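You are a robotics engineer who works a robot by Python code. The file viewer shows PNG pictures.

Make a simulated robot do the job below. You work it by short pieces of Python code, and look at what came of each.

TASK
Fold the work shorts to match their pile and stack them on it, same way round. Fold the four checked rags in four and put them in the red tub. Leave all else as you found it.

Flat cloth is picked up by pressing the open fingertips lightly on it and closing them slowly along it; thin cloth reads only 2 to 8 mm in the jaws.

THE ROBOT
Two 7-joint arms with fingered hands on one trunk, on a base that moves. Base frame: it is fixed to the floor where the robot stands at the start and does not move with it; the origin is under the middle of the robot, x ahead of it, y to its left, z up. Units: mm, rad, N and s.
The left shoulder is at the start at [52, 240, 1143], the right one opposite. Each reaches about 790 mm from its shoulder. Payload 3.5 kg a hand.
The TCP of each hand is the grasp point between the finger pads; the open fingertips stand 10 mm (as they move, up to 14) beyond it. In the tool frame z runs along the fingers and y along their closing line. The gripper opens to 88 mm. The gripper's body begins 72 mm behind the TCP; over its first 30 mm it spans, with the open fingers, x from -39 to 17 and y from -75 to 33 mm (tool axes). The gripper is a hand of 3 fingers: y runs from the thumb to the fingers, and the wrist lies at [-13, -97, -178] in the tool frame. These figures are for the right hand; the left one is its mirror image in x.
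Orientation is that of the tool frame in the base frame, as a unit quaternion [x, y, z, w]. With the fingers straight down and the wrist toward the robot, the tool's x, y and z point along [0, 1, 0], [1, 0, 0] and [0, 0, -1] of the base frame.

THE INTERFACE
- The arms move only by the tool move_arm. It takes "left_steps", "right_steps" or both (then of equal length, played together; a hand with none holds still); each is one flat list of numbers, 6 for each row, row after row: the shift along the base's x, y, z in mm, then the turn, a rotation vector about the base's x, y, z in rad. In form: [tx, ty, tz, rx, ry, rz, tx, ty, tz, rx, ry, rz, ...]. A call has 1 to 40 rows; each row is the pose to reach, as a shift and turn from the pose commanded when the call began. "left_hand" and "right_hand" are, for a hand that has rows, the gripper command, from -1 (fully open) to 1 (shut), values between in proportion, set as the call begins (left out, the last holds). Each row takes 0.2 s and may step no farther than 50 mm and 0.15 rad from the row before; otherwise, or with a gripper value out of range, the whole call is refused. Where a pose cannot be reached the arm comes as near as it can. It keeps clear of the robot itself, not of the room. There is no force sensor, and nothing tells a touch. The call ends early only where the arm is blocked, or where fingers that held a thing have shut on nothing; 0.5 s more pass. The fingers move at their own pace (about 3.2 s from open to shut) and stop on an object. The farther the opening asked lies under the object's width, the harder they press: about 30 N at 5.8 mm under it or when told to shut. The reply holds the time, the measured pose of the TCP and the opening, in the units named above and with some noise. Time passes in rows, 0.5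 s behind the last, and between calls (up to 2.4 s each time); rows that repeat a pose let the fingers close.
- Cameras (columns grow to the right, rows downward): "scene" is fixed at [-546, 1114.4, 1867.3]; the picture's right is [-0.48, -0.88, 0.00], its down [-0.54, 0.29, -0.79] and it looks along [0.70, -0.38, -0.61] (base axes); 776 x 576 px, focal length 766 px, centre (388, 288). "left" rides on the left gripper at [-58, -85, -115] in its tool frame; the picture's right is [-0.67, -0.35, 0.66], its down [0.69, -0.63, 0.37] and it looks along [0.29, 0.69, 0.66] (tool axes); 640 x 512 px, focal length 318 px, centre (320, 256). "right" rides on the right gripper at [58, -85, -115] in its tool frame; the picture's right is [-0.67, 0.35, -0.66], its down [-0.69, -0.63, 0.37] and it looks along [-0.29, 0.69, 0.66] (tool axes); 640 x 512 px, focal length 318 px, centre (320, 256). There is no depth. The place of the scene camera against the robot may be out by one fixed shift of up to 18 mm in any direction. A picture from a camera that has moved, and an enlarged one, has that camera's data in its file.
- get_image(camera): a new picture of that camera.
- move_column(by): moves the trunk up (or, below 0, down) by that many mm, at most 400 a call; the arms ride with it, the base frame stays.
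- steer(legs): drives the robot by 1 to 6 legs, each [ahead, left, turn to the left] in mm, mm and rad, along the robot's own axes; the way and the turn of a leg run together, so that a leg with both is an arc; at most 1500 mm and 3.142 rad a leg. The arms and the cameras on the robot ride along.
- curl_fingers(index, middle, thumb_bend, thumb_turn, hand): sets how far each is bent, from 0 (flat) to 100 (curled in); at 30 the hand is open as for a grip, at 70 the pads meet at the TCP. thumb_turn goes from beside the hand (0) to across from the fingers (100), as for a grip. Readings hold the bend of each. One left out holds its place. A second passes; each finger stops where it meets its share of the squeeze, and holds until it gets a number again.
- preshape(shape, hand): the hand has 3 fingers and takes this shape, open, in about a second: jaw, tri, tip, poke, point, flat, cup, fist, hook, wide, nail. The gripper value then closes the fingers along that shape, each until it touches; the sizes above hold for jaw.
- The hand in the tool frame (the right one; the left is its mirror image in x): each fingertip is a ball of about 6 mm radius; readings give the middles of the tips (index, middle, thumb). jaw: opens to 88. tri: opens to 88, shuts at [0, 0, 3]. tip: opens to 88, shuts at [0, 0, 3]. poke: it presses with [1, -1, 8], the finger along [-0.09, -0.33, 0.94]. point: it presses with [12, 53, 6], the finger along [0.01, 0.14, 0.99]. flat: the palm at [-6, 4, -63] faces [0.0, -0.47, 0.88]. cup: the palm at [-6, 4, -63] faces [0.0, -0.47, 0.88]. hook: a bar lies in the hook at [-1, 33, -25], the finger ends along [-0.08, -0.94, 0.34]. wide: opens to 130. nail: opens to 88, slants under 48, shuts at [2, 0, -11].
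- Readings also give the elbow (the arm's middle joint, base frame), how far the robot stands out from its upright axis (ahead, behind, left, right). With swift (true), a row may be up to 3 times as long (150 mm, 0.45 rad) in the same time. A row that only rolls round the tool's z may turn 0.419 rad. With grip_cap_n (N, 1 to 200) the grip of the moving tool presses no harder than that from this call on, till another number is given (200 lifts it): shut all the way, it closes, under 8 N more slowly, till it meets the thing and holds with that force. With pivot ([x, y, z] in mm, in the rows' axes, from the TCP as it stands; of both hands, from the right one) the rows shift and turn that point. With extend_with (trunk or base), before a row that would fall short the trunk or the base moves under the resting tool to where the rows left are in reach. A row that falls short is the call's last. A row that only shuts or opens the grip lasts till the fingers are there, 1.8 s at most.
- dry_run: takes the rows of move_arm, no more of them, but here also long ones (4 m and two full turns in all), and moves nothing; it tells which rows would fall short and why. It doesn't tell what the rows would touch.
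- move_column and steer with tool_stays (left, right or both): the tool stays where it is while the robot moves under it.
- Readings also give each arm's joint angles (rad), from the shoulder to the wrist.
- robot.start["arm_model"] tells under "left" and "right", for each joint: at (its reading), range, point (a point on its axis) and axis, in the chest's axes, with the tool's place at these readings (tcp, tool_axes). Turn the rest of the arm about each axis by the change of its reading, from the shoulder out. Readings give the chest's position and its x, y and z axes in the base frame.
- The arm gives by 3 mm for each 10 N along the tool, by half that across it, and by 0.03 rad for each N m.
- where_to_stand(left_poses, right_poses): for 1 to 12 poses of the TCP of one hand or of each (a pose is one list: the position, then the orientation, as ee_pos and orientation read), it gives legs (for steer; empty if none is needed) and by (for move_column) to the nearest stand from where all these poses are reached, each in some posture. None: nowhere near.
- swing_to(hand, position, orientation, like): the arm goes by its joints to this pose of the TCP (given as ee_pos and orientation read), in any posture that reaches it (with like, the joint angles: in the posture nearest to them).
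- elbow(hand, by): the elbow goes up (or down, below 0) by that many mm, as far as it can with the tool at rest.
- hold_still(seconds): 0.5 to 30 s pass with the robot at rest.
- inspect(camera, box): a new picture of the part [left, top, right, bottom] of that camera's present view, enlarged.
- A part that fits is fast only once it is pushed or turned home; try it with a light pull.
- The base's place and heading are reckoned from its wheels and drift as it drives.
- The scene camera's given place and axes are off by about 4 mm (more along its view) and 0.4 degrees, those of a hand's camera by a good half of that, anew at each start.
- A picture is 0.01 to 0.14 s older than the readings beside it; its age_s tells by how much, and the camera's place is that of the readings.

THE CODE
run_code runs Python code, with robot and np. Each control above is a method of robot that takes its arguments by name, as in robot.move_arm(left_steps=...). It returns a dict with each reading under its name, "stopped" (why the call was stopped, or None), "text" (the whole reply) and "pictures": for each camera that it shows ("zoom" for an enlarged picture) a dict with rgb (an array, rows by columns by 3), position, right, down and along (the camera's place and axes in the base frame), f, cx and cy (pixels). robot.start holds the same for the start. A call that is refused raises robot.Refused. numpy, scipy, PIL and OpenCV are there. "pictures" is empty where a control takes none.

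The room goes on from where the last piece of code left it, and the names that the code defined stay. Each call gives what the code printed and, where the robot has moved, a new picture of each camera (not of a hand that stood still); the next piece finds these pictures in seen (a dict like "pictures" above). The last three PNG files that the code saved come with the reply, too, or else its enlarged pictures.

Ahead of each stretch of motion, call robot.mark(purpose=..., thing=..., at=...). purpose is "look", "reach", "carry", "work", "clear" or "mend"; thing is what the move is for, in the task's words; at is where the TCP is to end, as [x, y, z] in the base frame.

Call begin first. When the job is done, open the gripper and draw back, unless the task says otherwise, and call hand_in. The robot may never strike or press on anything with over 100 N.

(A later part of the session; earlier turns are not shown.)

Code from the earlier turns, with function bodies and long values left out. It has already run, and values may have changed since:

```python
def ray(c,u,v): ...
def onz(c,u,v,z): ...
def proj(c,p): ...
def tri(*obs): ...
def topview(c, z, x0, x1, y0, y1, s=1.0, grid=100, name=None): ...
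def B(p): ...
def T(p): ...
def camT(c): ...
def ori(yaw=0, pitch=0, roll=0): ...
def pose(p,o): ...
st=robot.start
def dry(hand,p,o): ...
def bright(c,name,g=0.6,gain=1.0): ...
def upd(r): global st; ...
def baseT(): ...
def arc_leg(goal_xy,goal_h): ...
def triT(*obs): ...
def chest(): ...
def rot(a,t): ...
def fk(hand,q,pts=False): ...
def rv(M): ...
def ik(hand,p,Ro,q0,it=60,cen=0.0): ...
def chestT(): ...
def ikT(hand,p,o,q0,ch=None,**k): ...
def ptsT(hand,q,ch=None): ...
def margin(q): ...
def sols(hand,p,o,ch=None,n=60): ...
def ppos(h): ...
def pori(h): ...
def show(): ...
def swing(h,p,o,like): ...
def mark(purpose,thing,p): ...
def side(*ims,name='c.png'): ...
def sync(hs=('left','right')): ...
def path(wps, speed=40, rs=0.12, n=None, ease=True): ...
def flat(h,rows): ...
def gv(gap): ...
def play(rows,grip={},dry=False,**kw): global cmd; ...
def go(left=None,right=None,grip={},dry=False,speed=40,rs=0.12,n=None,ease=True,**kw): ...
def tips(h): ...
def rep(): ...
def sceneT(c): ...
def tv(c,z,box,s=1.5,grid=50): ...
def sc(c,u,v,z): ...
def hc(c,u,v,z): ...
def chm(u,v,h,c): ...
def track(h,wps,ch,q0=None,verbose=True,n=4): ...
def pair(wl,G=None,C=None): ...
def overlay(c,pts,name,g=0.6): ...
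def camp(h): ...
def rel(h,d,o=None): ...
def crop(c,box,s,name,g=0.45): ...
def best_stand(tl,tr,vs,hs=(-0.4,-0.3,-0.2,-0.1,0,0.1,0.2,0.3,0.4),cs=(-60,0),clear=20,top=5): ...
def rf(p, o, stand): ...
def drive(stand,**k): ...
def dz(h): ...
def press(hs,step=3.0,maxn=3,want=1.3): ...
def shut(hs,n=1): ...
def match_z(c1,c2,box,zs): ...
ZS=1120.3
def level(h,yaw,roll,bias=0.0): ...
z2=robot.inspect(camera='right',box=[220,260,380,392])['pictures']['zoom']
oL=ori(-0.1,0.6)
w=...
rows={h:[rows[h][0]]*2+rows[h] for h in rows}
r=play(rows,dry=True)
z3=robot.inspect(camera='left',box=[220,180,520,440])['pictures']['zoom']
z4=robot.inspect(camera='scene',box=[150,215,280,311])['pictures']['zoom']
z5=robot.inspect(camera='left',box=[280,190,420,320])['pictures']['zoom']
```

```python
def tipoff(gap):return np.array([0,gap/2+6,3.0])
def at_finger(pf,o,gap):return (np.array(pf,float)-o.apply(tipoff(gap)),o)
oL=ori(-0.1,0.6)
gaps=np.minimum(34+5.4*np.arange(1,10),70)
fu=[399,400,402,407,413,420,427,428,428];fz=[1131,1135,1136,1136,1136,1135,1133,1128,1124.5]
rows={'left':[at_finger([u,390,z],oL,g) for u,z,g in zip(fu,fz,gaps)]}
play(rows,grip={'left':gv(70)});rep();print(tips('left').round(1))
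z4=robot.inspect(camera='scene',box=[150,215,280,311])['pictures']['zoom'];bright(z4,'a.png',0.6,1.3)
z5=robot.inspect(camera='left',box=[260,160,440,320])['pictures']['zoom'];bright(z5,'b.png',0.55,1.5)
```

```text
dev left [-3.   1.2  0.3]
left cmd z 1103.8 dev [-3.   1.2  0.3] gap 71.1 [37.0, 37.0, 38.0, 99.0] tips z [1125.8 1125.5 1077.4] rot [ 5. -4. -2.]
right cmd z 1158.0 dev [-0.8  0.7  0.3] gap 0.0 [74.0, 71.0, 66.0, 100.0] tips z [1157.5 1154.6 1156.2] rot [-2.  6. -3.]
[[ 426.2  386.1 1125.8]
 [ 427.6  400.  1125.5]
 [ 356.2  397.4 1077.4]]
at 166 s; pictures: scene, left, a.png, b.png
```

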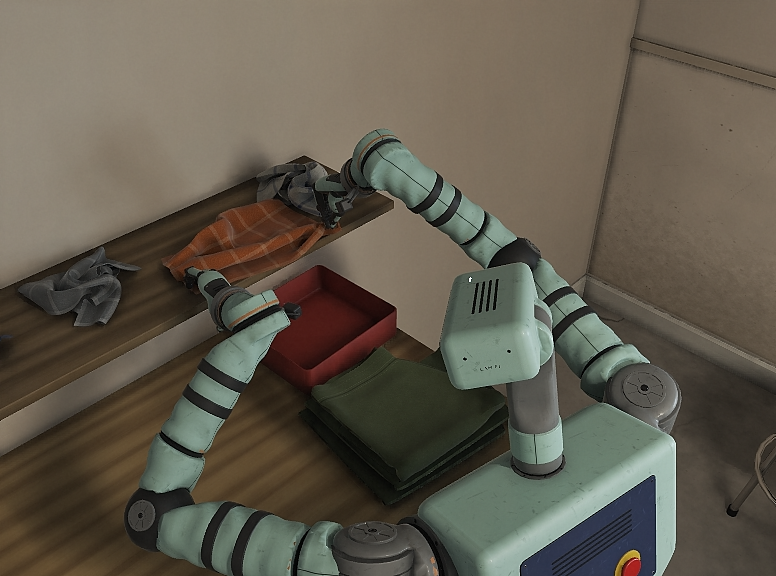

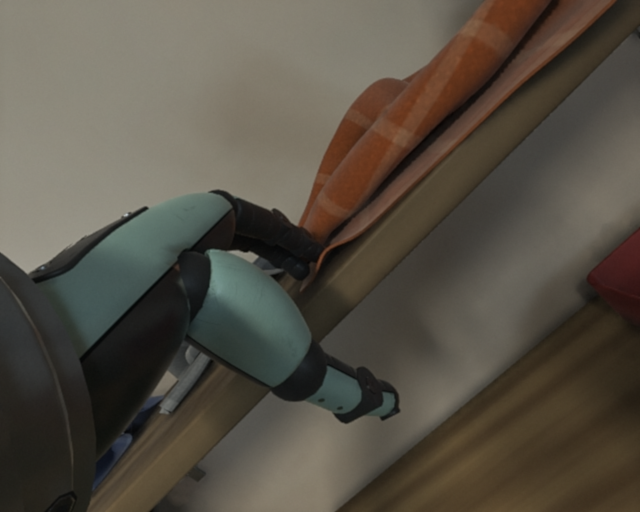

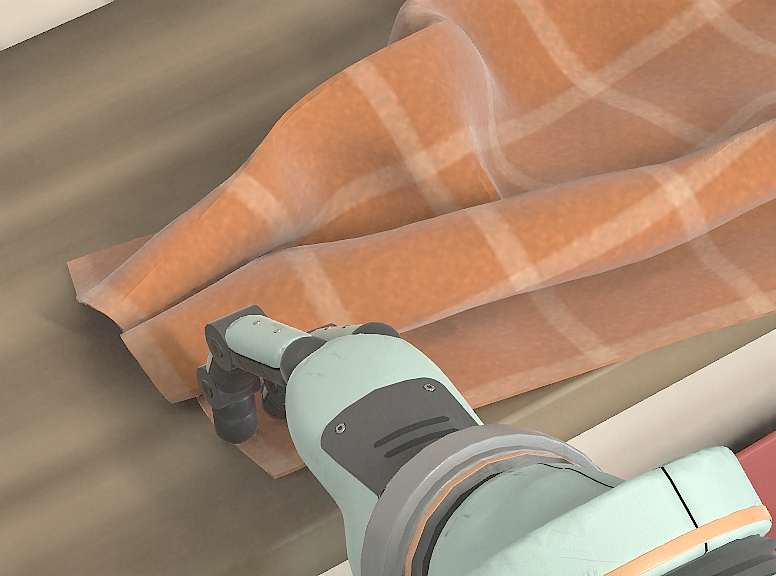

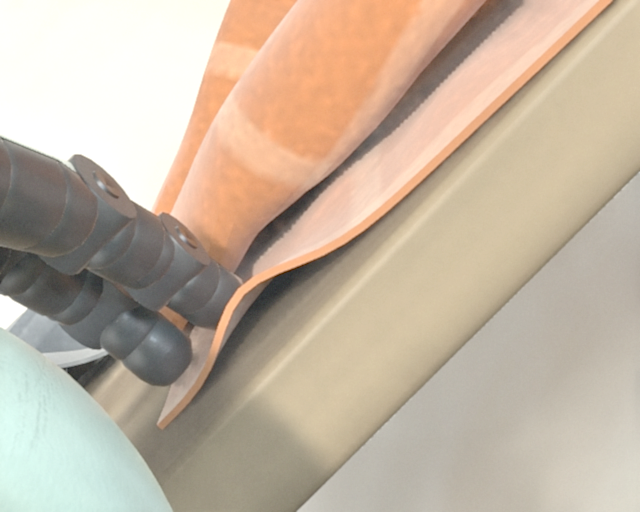

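```python
gaps=np.maximum(71-5.4*np.arange(1,15),0)
fu=np.interp(np.arange(1,15),[0,8,13,14],[429,386,380,379])
rows={'left':[at_finger([u,389,1123.3],oL,g) for u,g in zip(fu,gaps)]}
play(rows,grip={'left':1});rep();print(tips('left').round(1),st['left_fingertips'])
z5=robot.inspect(camera='left',box=[260,220,440,380])['pictures']['zoom'];bright(z5,'b.png',0.55,1.5)
```

```text
left cmd z 1122.4 dev [ 0.1  0.8 -0.4] gap 45.0 [35.0, 39.0, 66.0, 100.0] tips z [1143.4 1141.9 1113.4] rot [ 6.  2. -3.]
right cmd z 1158.0 dev [-0.1  0.8  0.1] gap 0.0 [74.0, 71.0, 66.0, 100.0] tips z [1157.3 1152.8 1157.3] rot [-2.  6. -3.]
[[ 411.   381.4 1143.4]
 [ 407.6  396.2 1141.9]
 [ 364.5  391.  1113.4]] [[-4.9, 44.5, 4.3], [9.4, 39.5, 2.9], [-0.4, -11.5, 2.6]]
at 171 s; pictures: scene, left, b.png
```

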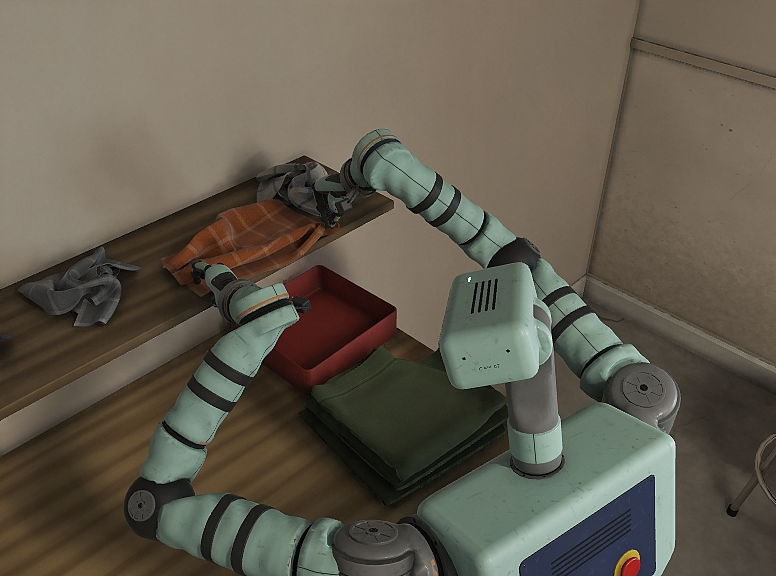

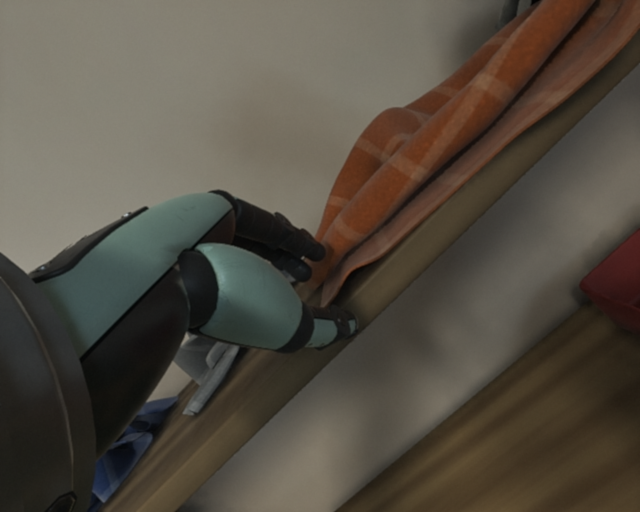

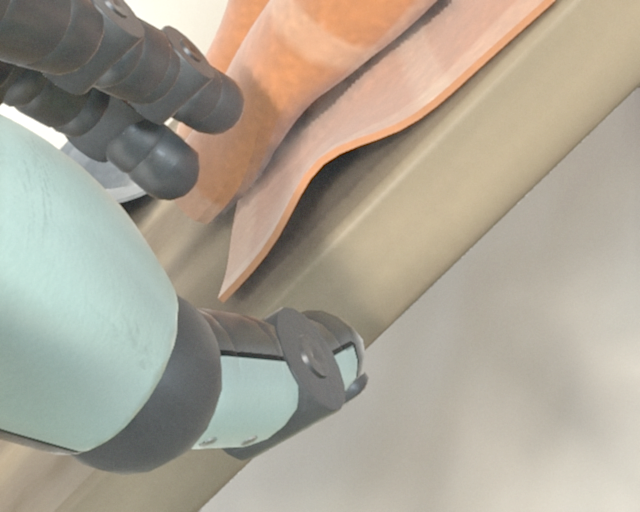

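```python
go(left=[([385,389,1142],oL)],n=1)
upd(robot.curl_fingers(index=67,middle=67,thumb_bend=22,hand='left'));print(st['left_fingertips'],st['left_bend'],tips('left').round(1))
z4=robot.inspect(camera='scene',box=[150,215,280,311])['pictures']['zoom'];bright(z4,'a.png',0.6,1.3)
z5=robot.inspect(camera='left',box=[260,220,460,420])['pictures']['zoom'];bright(z5,'b.png',0.55,1.5)
```

```text
[[-5.2, 9.9, 4.0], [9.3, 9.1, 1.8], [7.9, -54.9, -0.6]] [67.0, 67.0, 27.0, 100.0] [[ 394.5  383.4 1143.9]
 [ 394.1  398.  1145.4]
 [ 340.   402.4 1111.4]]
at 175 s; pictures: scene, left, a.png, b.png
```

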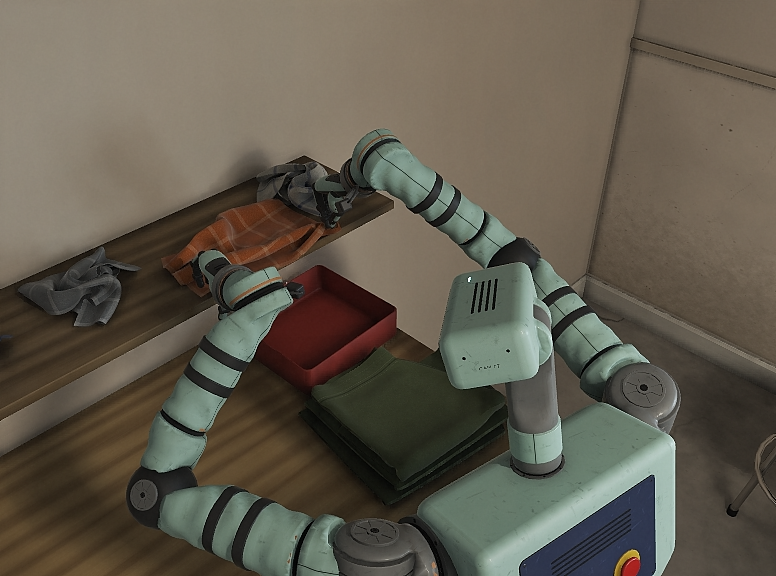

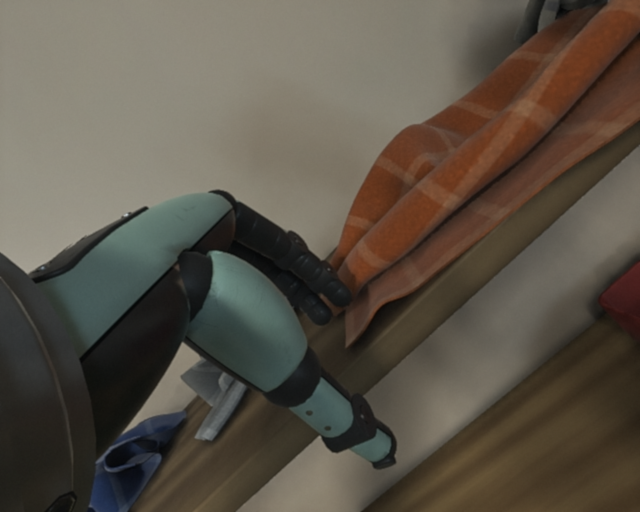

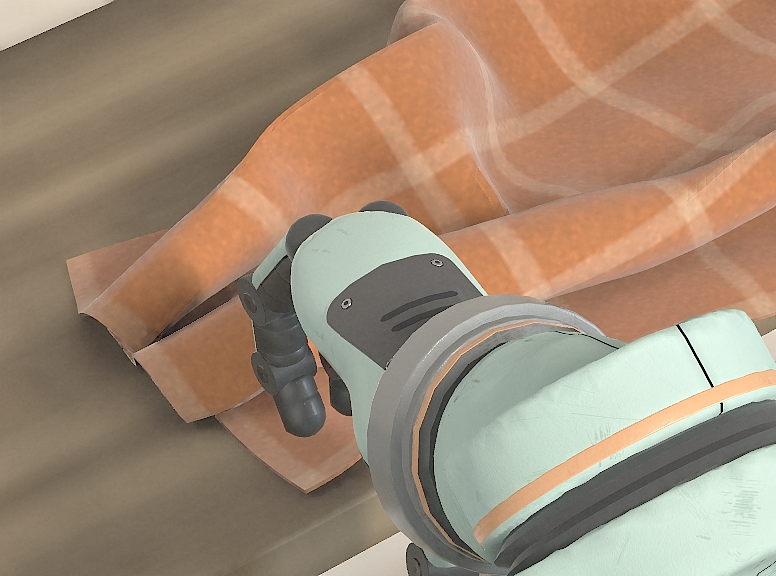

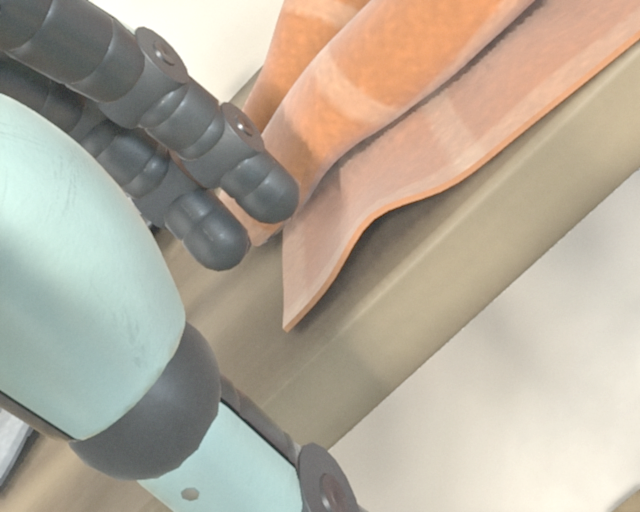

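```python
print(hc(z5,286,330,ZS+1),hc(z5,283,232,ZS+1),hc(z5,350,332,ZS-1),hc(z5,560,130,ZS-1))
fo=np.array([2,9.5,3.0])
def atf(pf,o):return (np.array(pf,float)-o.apply(fo),o)
go(left=[atf([412,385,1140],oL),atf([417,384,1124],oL)],speed=10);print(tips('left').round(1),dz('left'))
go(left=[atf([380,384,1123.5],oL)],speed=9);print(tips('left').round(1),dz('left'))
z5=robot.inspect(camera='left',box=[260,220,460,420])['pictures']['zoom'];bright(z5,'b.png',0.55,1.5)
```

```text
[ 393.5  401.4 1121.3] [ 437.1  398.2 1121.3] [ 378.2  387.9 1119.3] [ 379.1  336.2 1119.3]
dev left [-1.5  0.3  2.6]
[[ 415.5  377.7 1126.1]
 [ 416.5  391.6 1126.7]
 [ 361.3  396.  1093.2]] 2.588096652523518
[[ 381.6  377.9 1126.4]
 [ 384.8  392.5 1126.4]
 [ 325.3  396.4 1093.1]] 2.0880966525237454
at 178 s; pictures: scene, left, b.png
```

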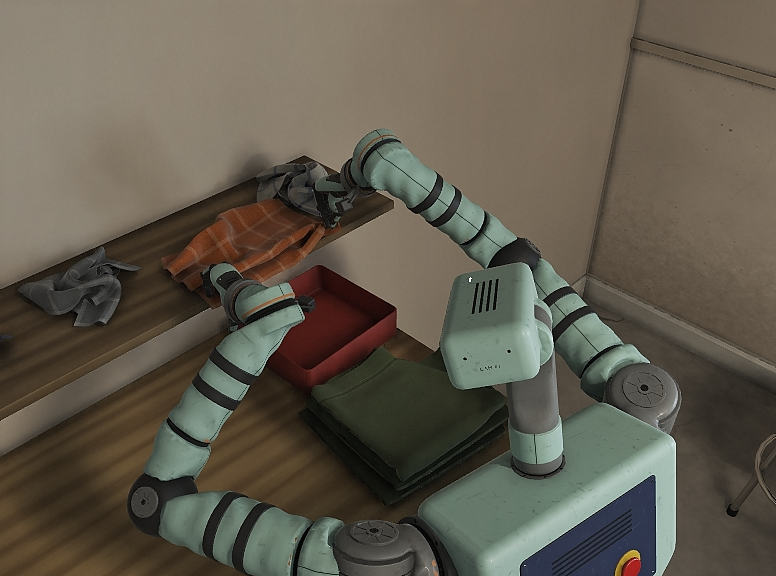

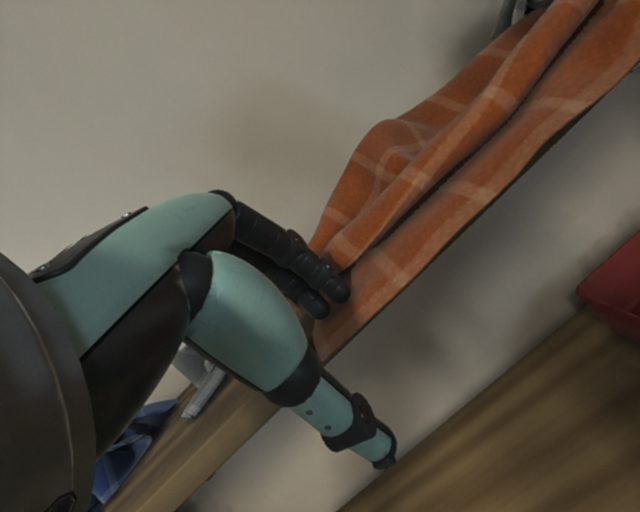

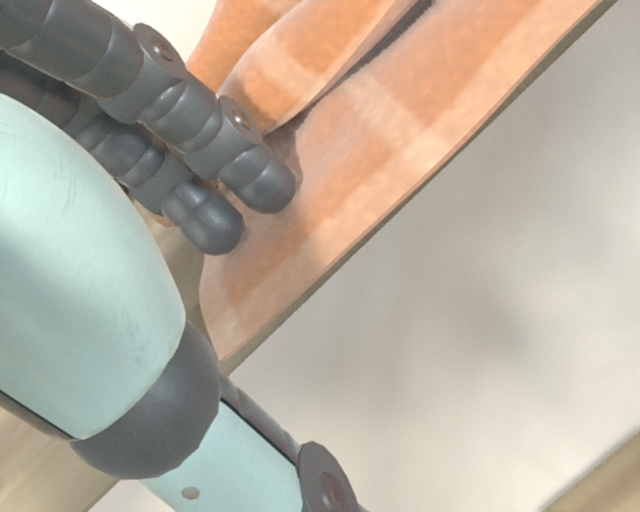

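```python
oL=ori(-0.1,0.78)
go(left=[atf([376.5,384,1123.5],oL)],n=2,ease=False)
go(left=[rel('left',[0,0,0])],grip={'left':1},n=12,ease=False);rep();print(tips('left').round(1),st['left_fingertips'])
z5=robot.inspect(camera='left',box=[260,220,460,420])['pictures']['zoom'];bright(z5,'b.png',0.55,1.5)
```

```text
left cmd z 1119.0 dev [-0.  1. -1.] gap 0.0 [72.0, 71.0, 70.0, 100.0] tips z [1114.1 1115.  1118.8] rot [5. 3. 1.]
right cmd z 1158.0 dev [-0.1  0.8  0. ] gap 0.0 [74.0, 71.0, 67.0, 100.0] tips z [1157.2 1152.7 1157.2] rot [-2.  6. -3.]
[[ 366.6  378.2 1114.1]
 [ 371.   391.8 1115. ]
 [ 370.   385.6 1118.8]] [[-5.8, -2.9, 2.6], [8.2, -0.1, 4.1], [1.9, 2.2, 1.1]]
at 185 s; pictures: scene, left, b.png
```

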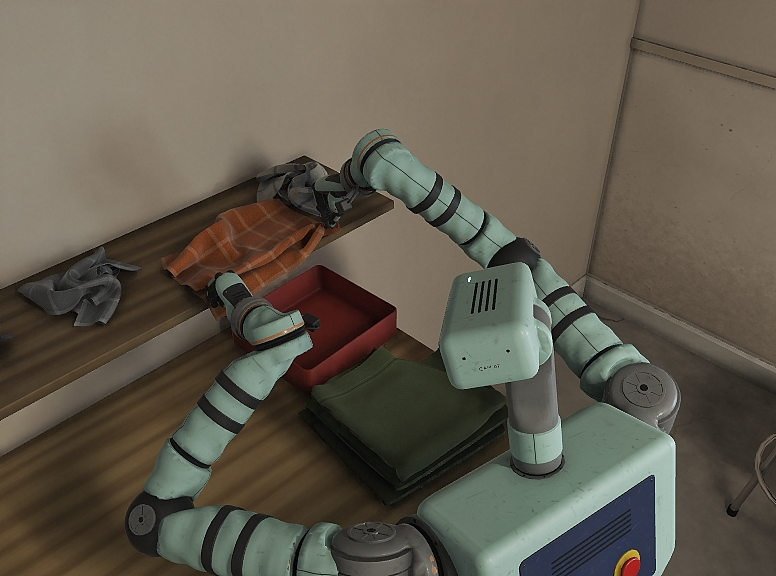

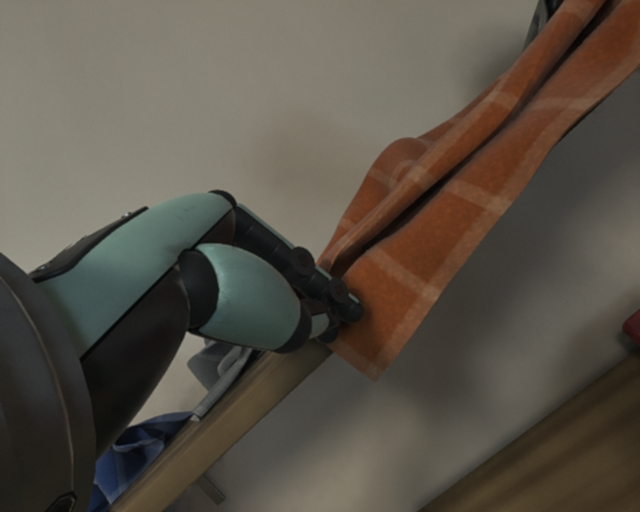

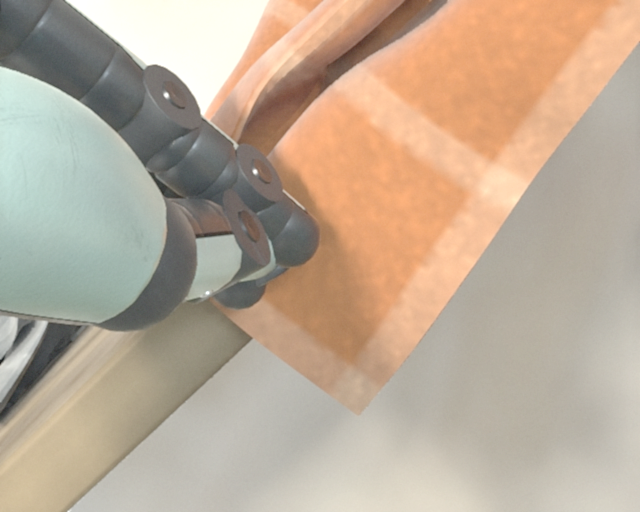

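```python
go(left=[([345,388,1122],ori(-0.1,0.9)),([318,392,1112],ori(-0.2,1.1))],grip={'left':gv(50)},n=8);rep()
z5=robot.inspect(camera='left',box=[240,160,500,400])['pictures']['zoom'];bright(z5,'b.png',0.55,1.5)
z4=robot.inspect(camera='scene',box=[160,240,290,336])['pictures']['zoom'];overlay(z4,tips('left'),'a.png')
```

```text
left cmd z 1112.0 dev [-0.3  1.  -0.1] gap 52.5 [47.0, 47.0, 44.0, 100.0] tips z [1137. 1138. 1082.] rot [ 3. -0.  2.]
right cmd z 1158.0 dev [-0.2  1.2  0.1] gap 0.0 [74.0, 71.0, 67.0, 100.0] tips z [1157.3 1152.8 1157.3] rot [-2.  6. -3.]
at 188 s; pictures: scene, left, b.png, a.png
```

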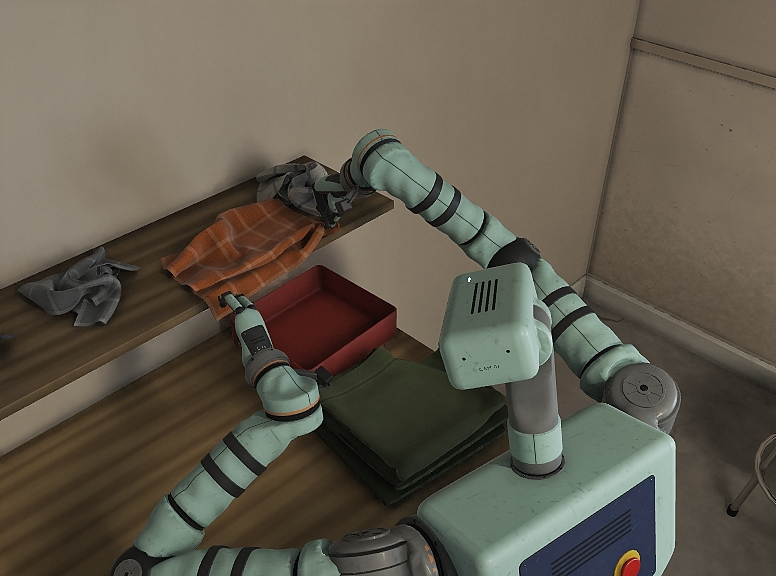

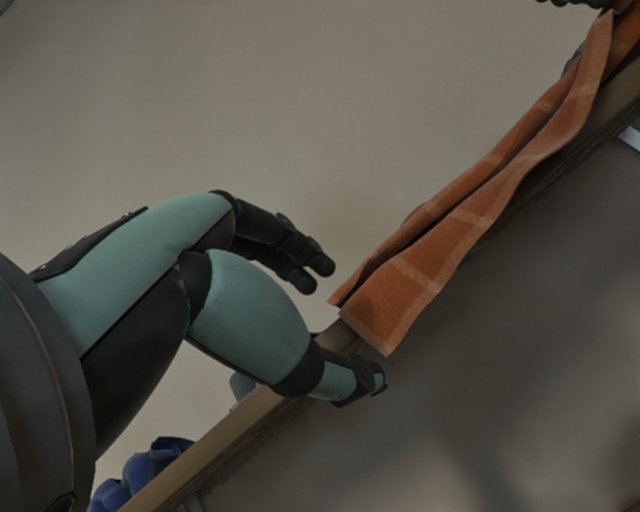

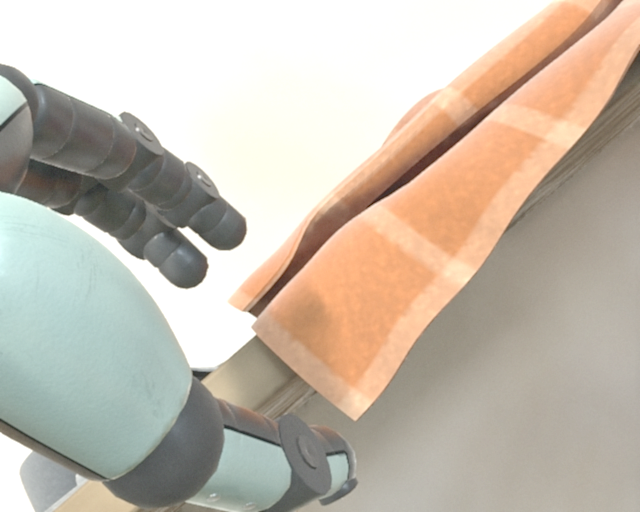

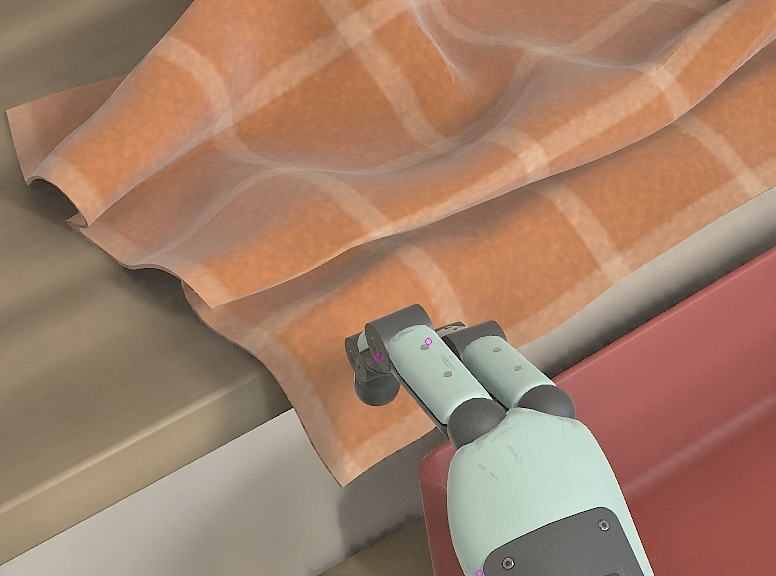

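```python
def scfix(c,p,uv):
    cc=sceneT(c);o,d=ray(cc,*uv);e=np.array(p)-o;e=e-d*(e@d);cc=dict(cc);cc['position']=cc['position']+e;return cc,e
cs_,e=scfix(z4,tips('left')[1],(376,385));print(e)
print('corner',tri((cs_,342,486),(camT(z5),356,420)))
print('bend',tri((cs_,258,355),(camT(z5),254,326)))
print('stripe end',tri((cs_,615,275),(camT(z5),575,138)))
```

```text
[ 2.7  -3.56  5.29]
corner (array([ 371.5,  393.8, 1080.9]), [0.3, 0.3])
bend (array([ 387.1,  402.6, 1122.2]), [0.5, 0.5])
stripe end (array([ 372.6,  297. , 1100.4]), [1.9, 1.9])
at 188 s; pictures: none, as the robot has not moved
```

```python
show()
def predict(h,wps,ch=None,q0=None):
    q=np.array(st[h+'_joint angles'] if q0 is None else q0);rows=path({h:wps})[h];mz=[]
    for p,o in rows:
        q,e,a=ikT(h,p,o,q,ch,it=20);P=ptsT(h,q,ch);mz.append(P[3][2])
    print(h,'q',q,'elbow',P[3].round(),'min elbow z',round(min(mz)),'err',round(e,1))
oL=ori(-0.25,1.48)
wl=[([335,386,1103],oL),([381,383,1101],oL)]
predict('left',wl);go(left=wl,dry=True);print(oL.apply(np.array(st['left_fingertips']))+[381,383,1101])
```

```text
left [ 317.7  393.  1111.9] yaw,pitch,roll [-0.2   1.1   0.01] gap 52.5 q [ 1.1   1.1  -0.39  2.45  0.55 -1.72  1.65] elbow [122. 701. 977.]
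right [ 367.8  153.2 1158.1] yaw,pitch,roll [-0.    0.14 -0.  ] gap 0.0 q [ 1.99  0.53 -0.59  1.14  1.57 -2.1   1.32] elbow [  79.   -2. 1134.]
base (array([-269.5,  312.9]), -0.207) chest [-216.  304. 1047.] pitch 0.277 [-131.0, 323.0] t 188.3
left q [ 0.98  1.06 -0.57  2.15 -0.38 -1.17  1.88] elbow [110. 702. 944.] min elbow z 940 err 0.0
DRY every row is in reach
left 
[[ 386.75  376.68 1130.88]
 [ 389.55  390.21 1131.64]
 [ 381.7   384.16 1068.93]]
at 188 s; pictures: scene
```

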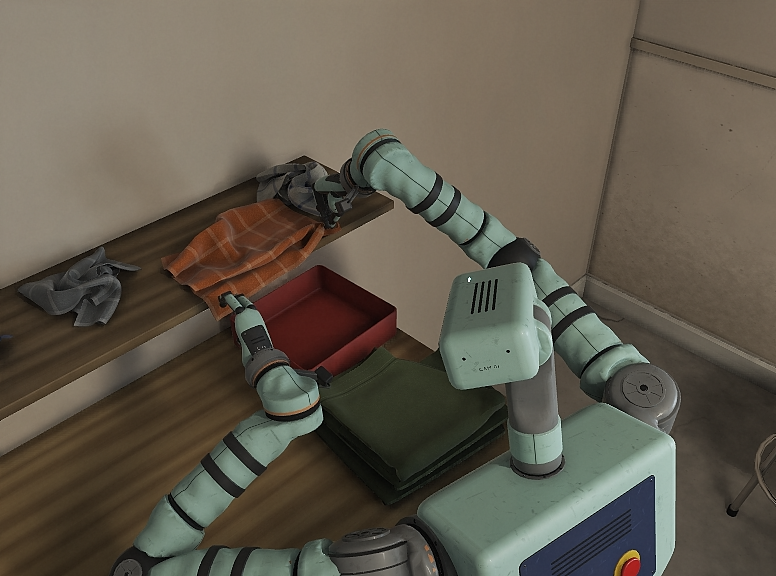

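```python
go(left=[([335,384,1104],oL),([379,380,1104],oL)],speed=14);show()
z5=robot.inspect(camera='left',box=[260,220,480,440])['pictures']['zoom'];bright(z5,'b.png',0.5,1.6)
```

```text
left [ 378.8  380.5 1103.3] yaw,pitch,roll [-0.27  1.48  0.02] gap 52.5 q [ 1.    1.07 -0.59  2.17 -0.34 -1.21  1.87] elbow [112. 702. 948.]
right [ 367.9  153.  1157.9] yaw,pitch,roll [-0.    0.14 -0.  ] gap 0.0 q [ 2.    0.53 -0.59  1.14  1.58 -2.1   1.32] elbow [  80.   -3. 1134.]
base (array([-269.5,  312.9]), -0.207) chest [-215.  304. 1046.] pitch 0.279 [-131.0, 323.0] t 190.3
at 190 s; pictures: scene, left, b.png
```

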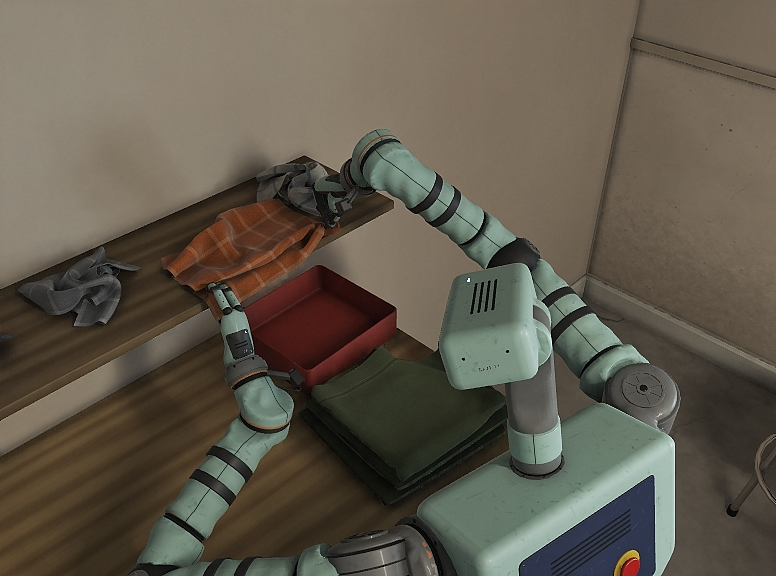

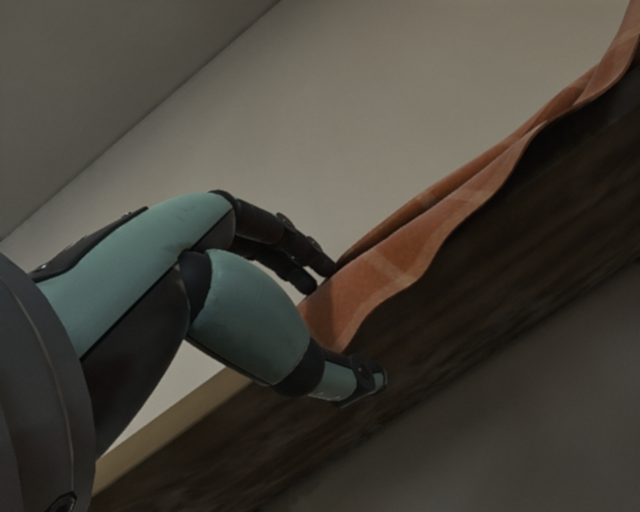

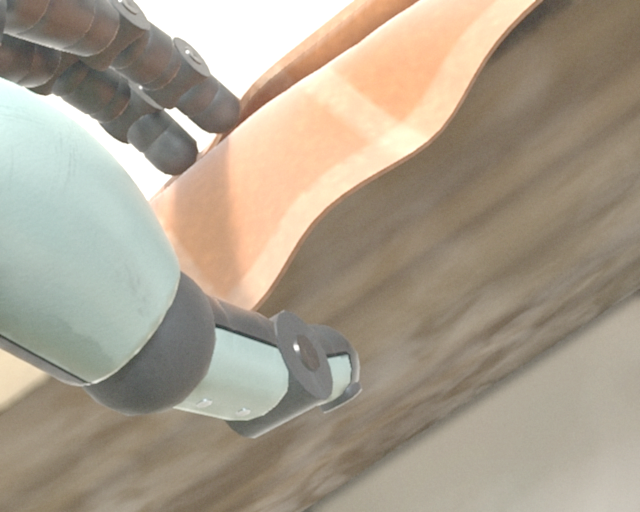

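```python
rows={'left':[(np.array([372,380,1108.]),oL),(np.array([365,380,1111.]),oL)]+[(np.array([362,380,1112.]),oL)]*8}
play(rows,grip={'left':1});rep();print(st['left_fingertips'])
z5=robot.inspect(camera='left',box=[260,220,480,440])['pictures']['zoom'];bright(z5,'b.png',0.5,1.6)
```

```text
left cmd z 1112.0 dev [-0.3  0.3 -0.5] gap 0.0 [70.0, 71.0, 70.0, 100.0] tips z [1113.5 1110.7 1102.3] rot [2. 1. 2.]
right cmd z 1158.0 dev [-0.1  1.   0. ] gap 0.0 [74.0, 71.0, 67.0, 100.0] tips z [1157.2 1152.7 1157.2] rot [-2.  6. -3.]
[[-4.6, 2.3, 3.0], [10.4, -0.4, 4.8], [0.4, -8.9, 4.1]]
at 193 s; pictures: scene, left, b.png
```

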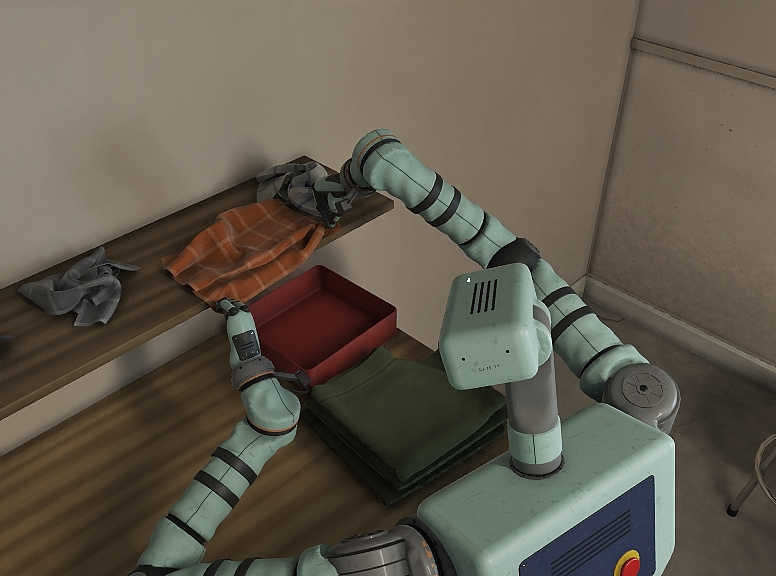

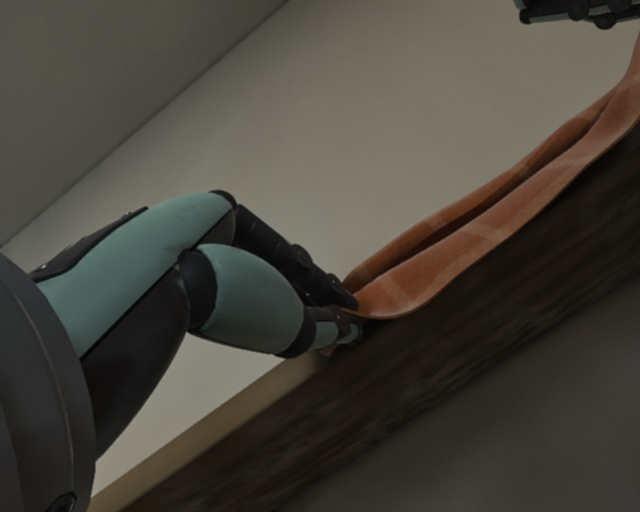

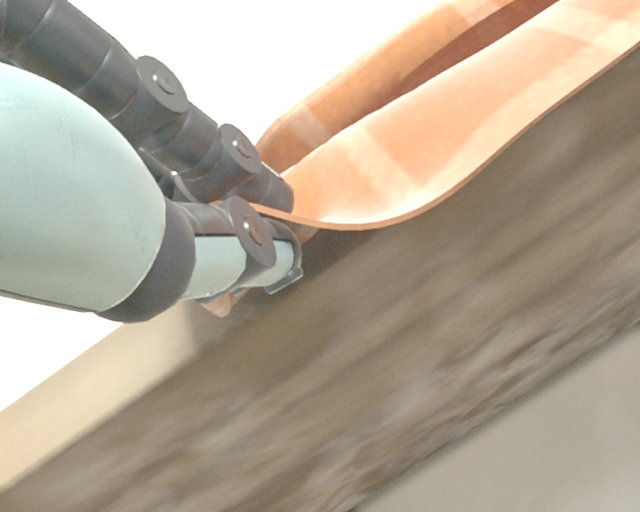

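```python
mark('carry','checked rag (orange)',[210,660,1100])
WS=(-285,530,0)
tl=rf([205,530+119,1190],ori(-0.15,0.45),WS);tr=rf([205,530-119,1190],ori(0.15,0.35),WS);print(tl[0],tr[0])
w=dict(left=[([345,380,1165],ori(-0.27,1.1)),([300,362,1215],ori(-0.3,0.7)),tl],right=[([345,148,1195],ori(0,0.2)),([275,128,1220],ori(0,0.3)),tr])
r=go(**w,dry=True)
if 'every row' in r['text']:
    go(**w,speed=28);show();print(st['left_fingertips'],st['right_fingertips'])
```

```text
[ 234.5   328.65 1190.  ] [ 185.58   95.73 1190.  ]
DRY every row is in reach
left 
left [ 234.2  328.2 1189.5] yaw,pitch,roll [-0.36  0.44  0.  ] gap 0.0 q [ 2.01  1.15 -0.68  2.12  1.96 -2.18  1.93] elbow [ 142.  641. 1171.]
right [ 185.3   95.7 1190.1] yaw,pitch,roll [-0.06  0.35 -0.  ] gap 0.0 q [ 1.98  1.09 -0.61  2.04  2.1  -2.32  1.96] elbow [ -11. -142. 1165.]
base (array([-269.5,  312.9]), -0.207) chest [-216.  303. 1047.] pitch 0.277 [-131.0, 323.0] t 196.1
[[-5.8, 2.1, 3.3], [8.0, -5.5, 0.6], [0.0, -6.9, 2.9]] [[3.1, -7.0, -0.2], [-10.6, 0.9, 5.5], [-1.8, -6.7, -0.2]]
at 196 s; pictures: scene, right, left
```

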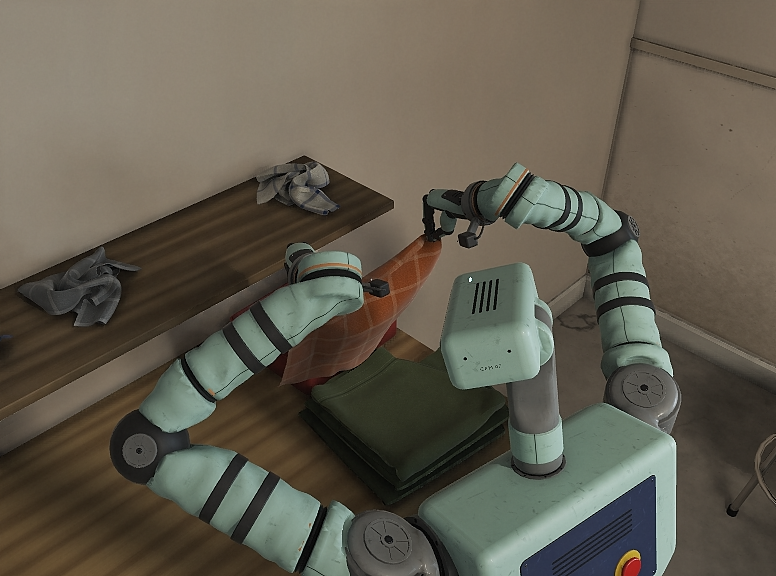

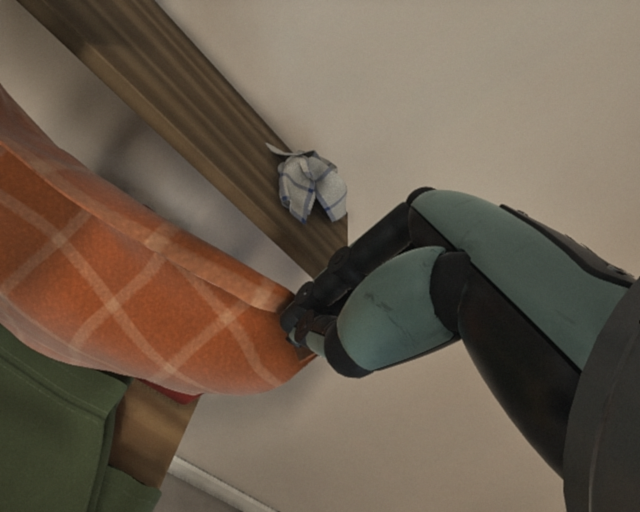

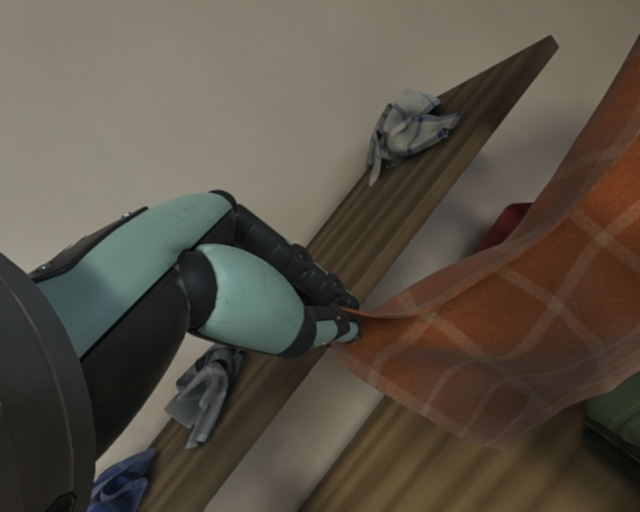

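```python
drive(WS);show()
zs=robot.inspect(camera='scene',box=[60,280,400,530])['pictures']['zoom'];bright(zs,'a.png',0.6,1.3)
```

```text
left [ 204.8  646.7 1189.7] yaw,pitch,roll [-0.15  0.45  0.  ] gap 0.0 q [ 2.    1.15 -0.68  2.12  1.96 -2.17  1.92] elbow [  50.  933. 1170.]
right [ 204.3  408.8 1190.6] yaw,pitch,roll [ 0.15  0.35 -0.  ] gap 0.0 q [ 1.98  1.09 -0.61  2.04  2.1  -2.32  1.96] elbow [  60.  134. 1165.]
base (array([-286.6,  528.7]), -0.005) chest [-231.  530. 1047.] pitch 0.277 [-132.0, 322.0] t 202.0
at 203 s; pictures: scene, right, left, a.png
```

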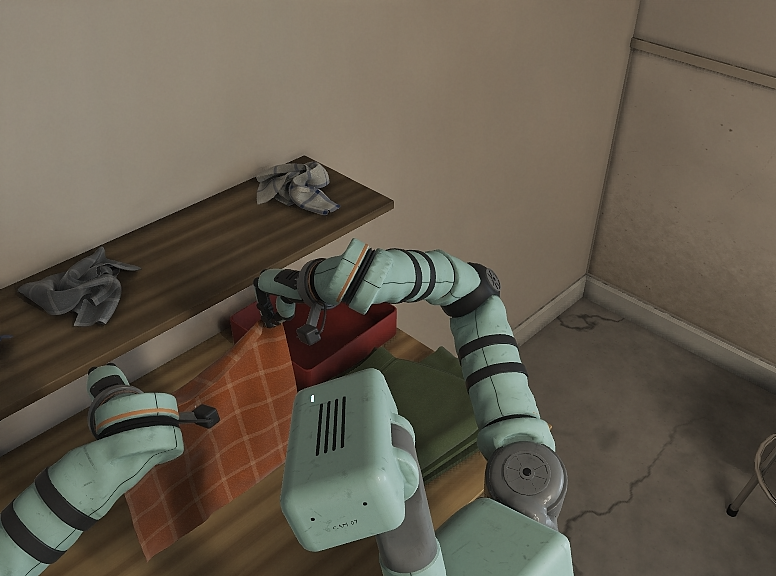

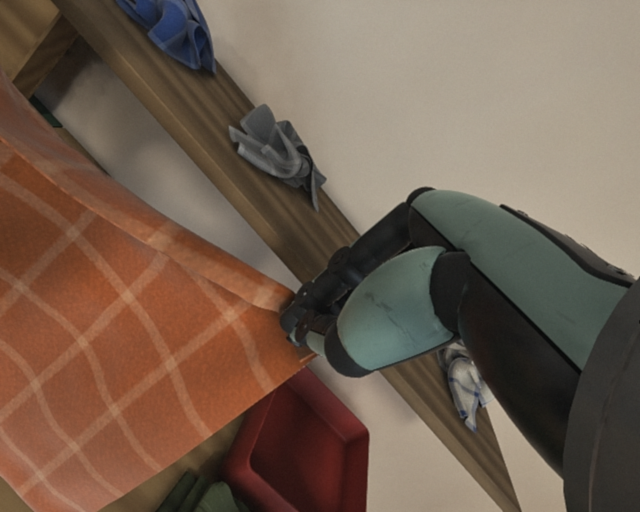

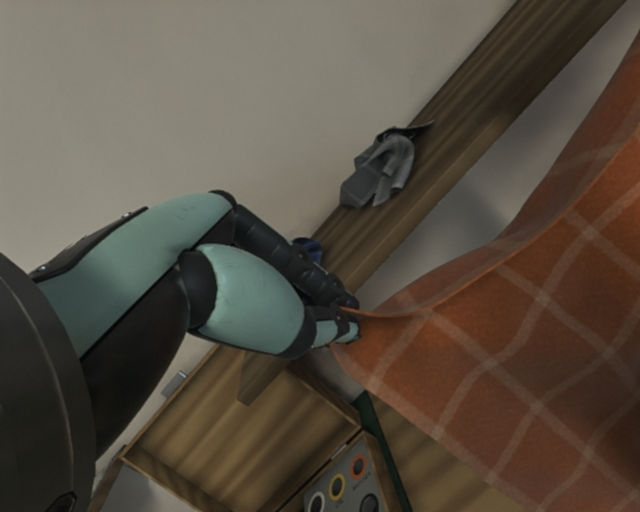

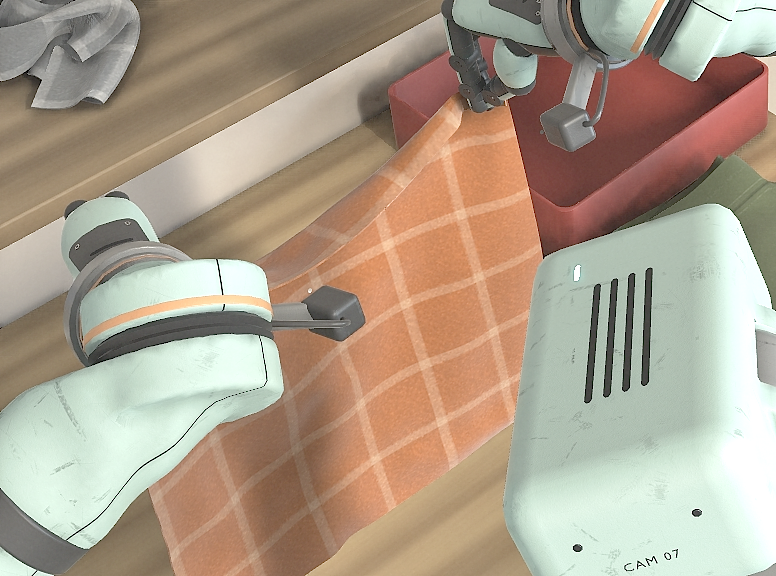

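```python
def onu(cc,px,py,u):
    o,d=ray(cc,px,py);return (o+d*(u-o[0])/d[0]).round(1)
cs_,e=scfix(zs,tips('right')[0],(477,102));print(e)
S=dict(seen['scene']);cS=sceneT(S);cS['position']=cS['position']+e
for u in (195,207,220):print(u,onu(cS,148,559,u),onu(cS,285,463,u),onu(cS,297,390,u))
cr=camT(seen['right']);print([onu(cr,*p,207) for p in[(0,475),(38,511),(100,511),(200,445)]])
```

```text
[ 1.54 -3.63  3.97]
195 [195.  662.7 901.8] [195.  414.8 899.2] [ 195.   377.1 1037.2]
207 [207.  659.2 884.8] [207.  406.9 882.2] [ 207.   368.6 1022.6]
220 [220.  655.4 866.4] [220.  398.4 863.8] [ 220.   359.3 1006.8]
[array([207. , 442.7, 845.7]), array([207. , 395.5, 837.2]), array([207. , 366. , 910.7]), array([ 207. ,  374.1, 1062.4])]
at 203 s; pictures: none, as the robot has not moved
```

```python
mark('work','checked rag (orange)',[205,652,818])
def both(pts,vc,half,pl,pr,yl=-0.15,yr=0.15):
    return dict(left=[([u,vc+half,z],ori(yl,pl+dp)) for u,z,dp in pts],right=[([u,vc-half,z],ori(yr,pr+dp)) for u,z,dp in pts])
w=both([(192,1115,0),(215,1070,0),(290,1000,-0.1),(368,925,-0.2)],528,123,0.45,0.35)
r=go(**w,dry=True)
if 'every row' in r['text']:go(**w,speed=28);show()
zs=robot.inspect(camera='scene',box=[60,350,360,572])['pictures']['zoom'];bright(zs,'a.png',0.6,1.3)
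```

```text
DRY every row is in reach
left 
left [368.7 650.  924.9] yaw,pitch,roll [-0.15  0.25  0.  ] gap 0.0 q [ 1.39  0.89 -0.79  1.79  1.17 -1.59  1.41] elbow [ 83. 916. 995.]
right [368.7 404.  924.5] yaw,pitch,roll [0.14 0.15 0.  ] gap 0.0 q [ 1.33  0.76 -0.61  1.71  1.26 -1.79  1.33] elbow [ 88. 166. 968.]
base (array([-286.5,  528.6]), -0.005) chest [-230.  528. 1047.] pitch 0.277 [-132.0, 322.0] t 207.2
at 207 s; pictures: scene, right, left, a.png
```

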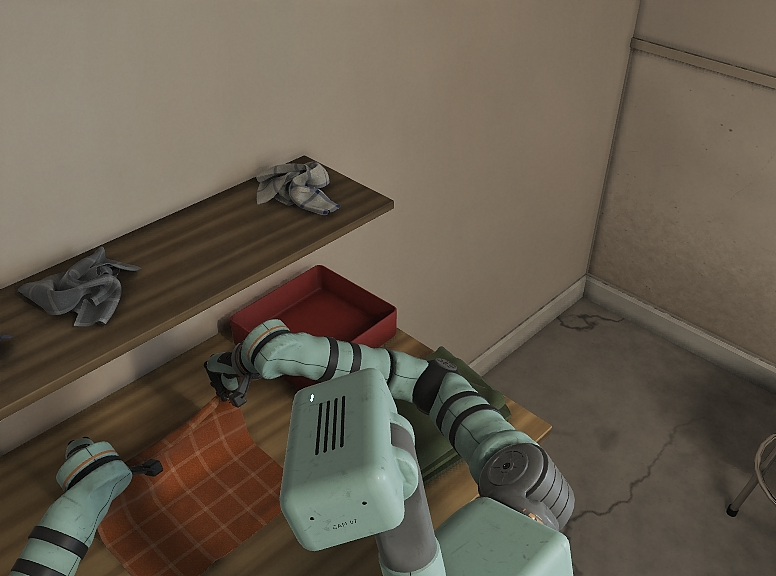

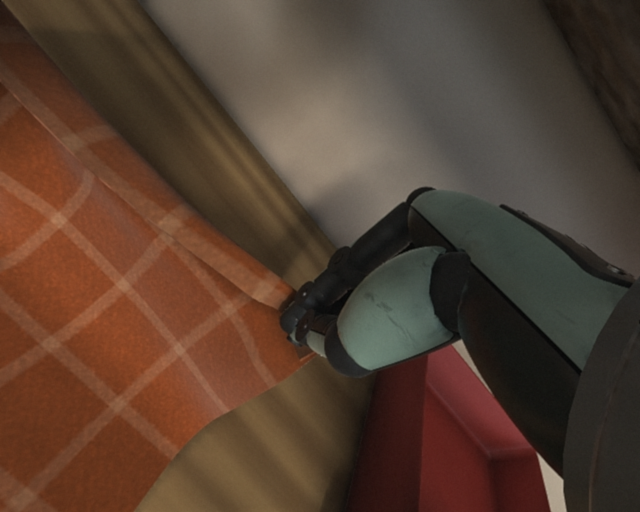

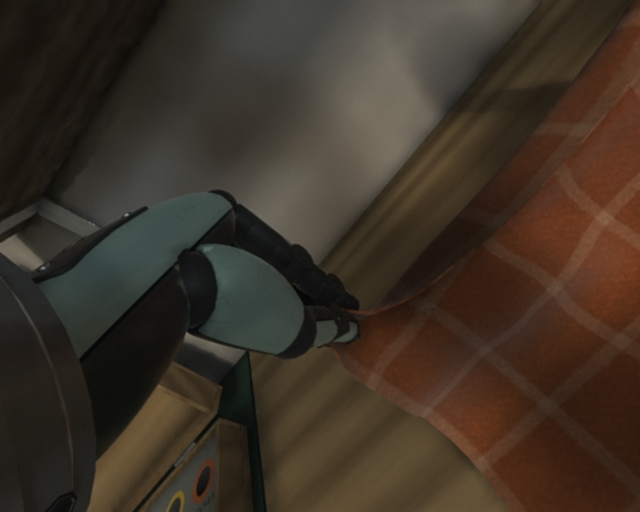

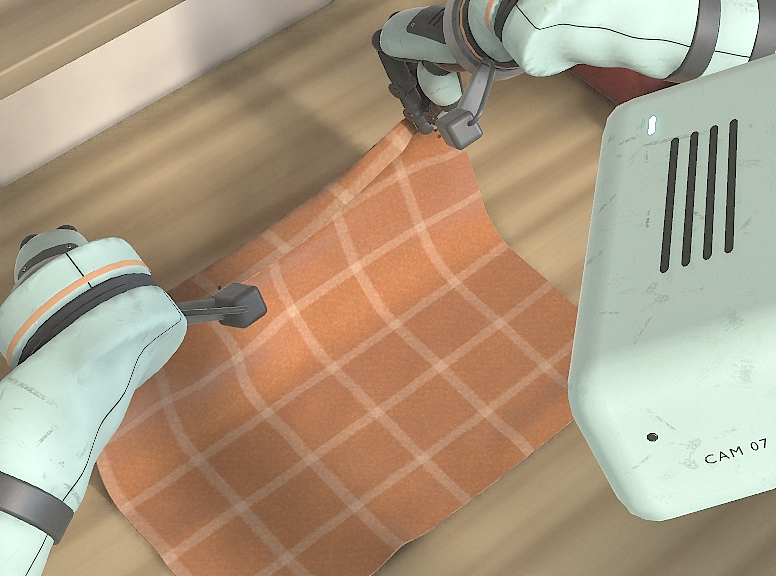

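```python
cs_,e=scfix(zs,tips('right')[0],(422,126));print(e)
def onzc(cc,px,py,z):return onz(cc,px,py,z).round(1)
print([onzc(cs_,*p,803) for p in[(375,574),(470,498),(570,423),(572,305),(505,243),(172,572),(110,495)]])
topview(cs_,803,100,420,320,720,2,grid=50,name='a.png')
```

```text
[  0.15 -10.25   5.01]
[array([182.9, 584.5, 803. ]), array([185.4, 513.1, 803. ]), array([185.2, 434.8, 803. ]), array([259.1, 374.4, 803. ]), array([335.1, 373.6, 803. ]), array([269.6, 669.9, 803. ]), array([344.2, 670.1, 803. ])]
at 207 s; pictures: a.png
```

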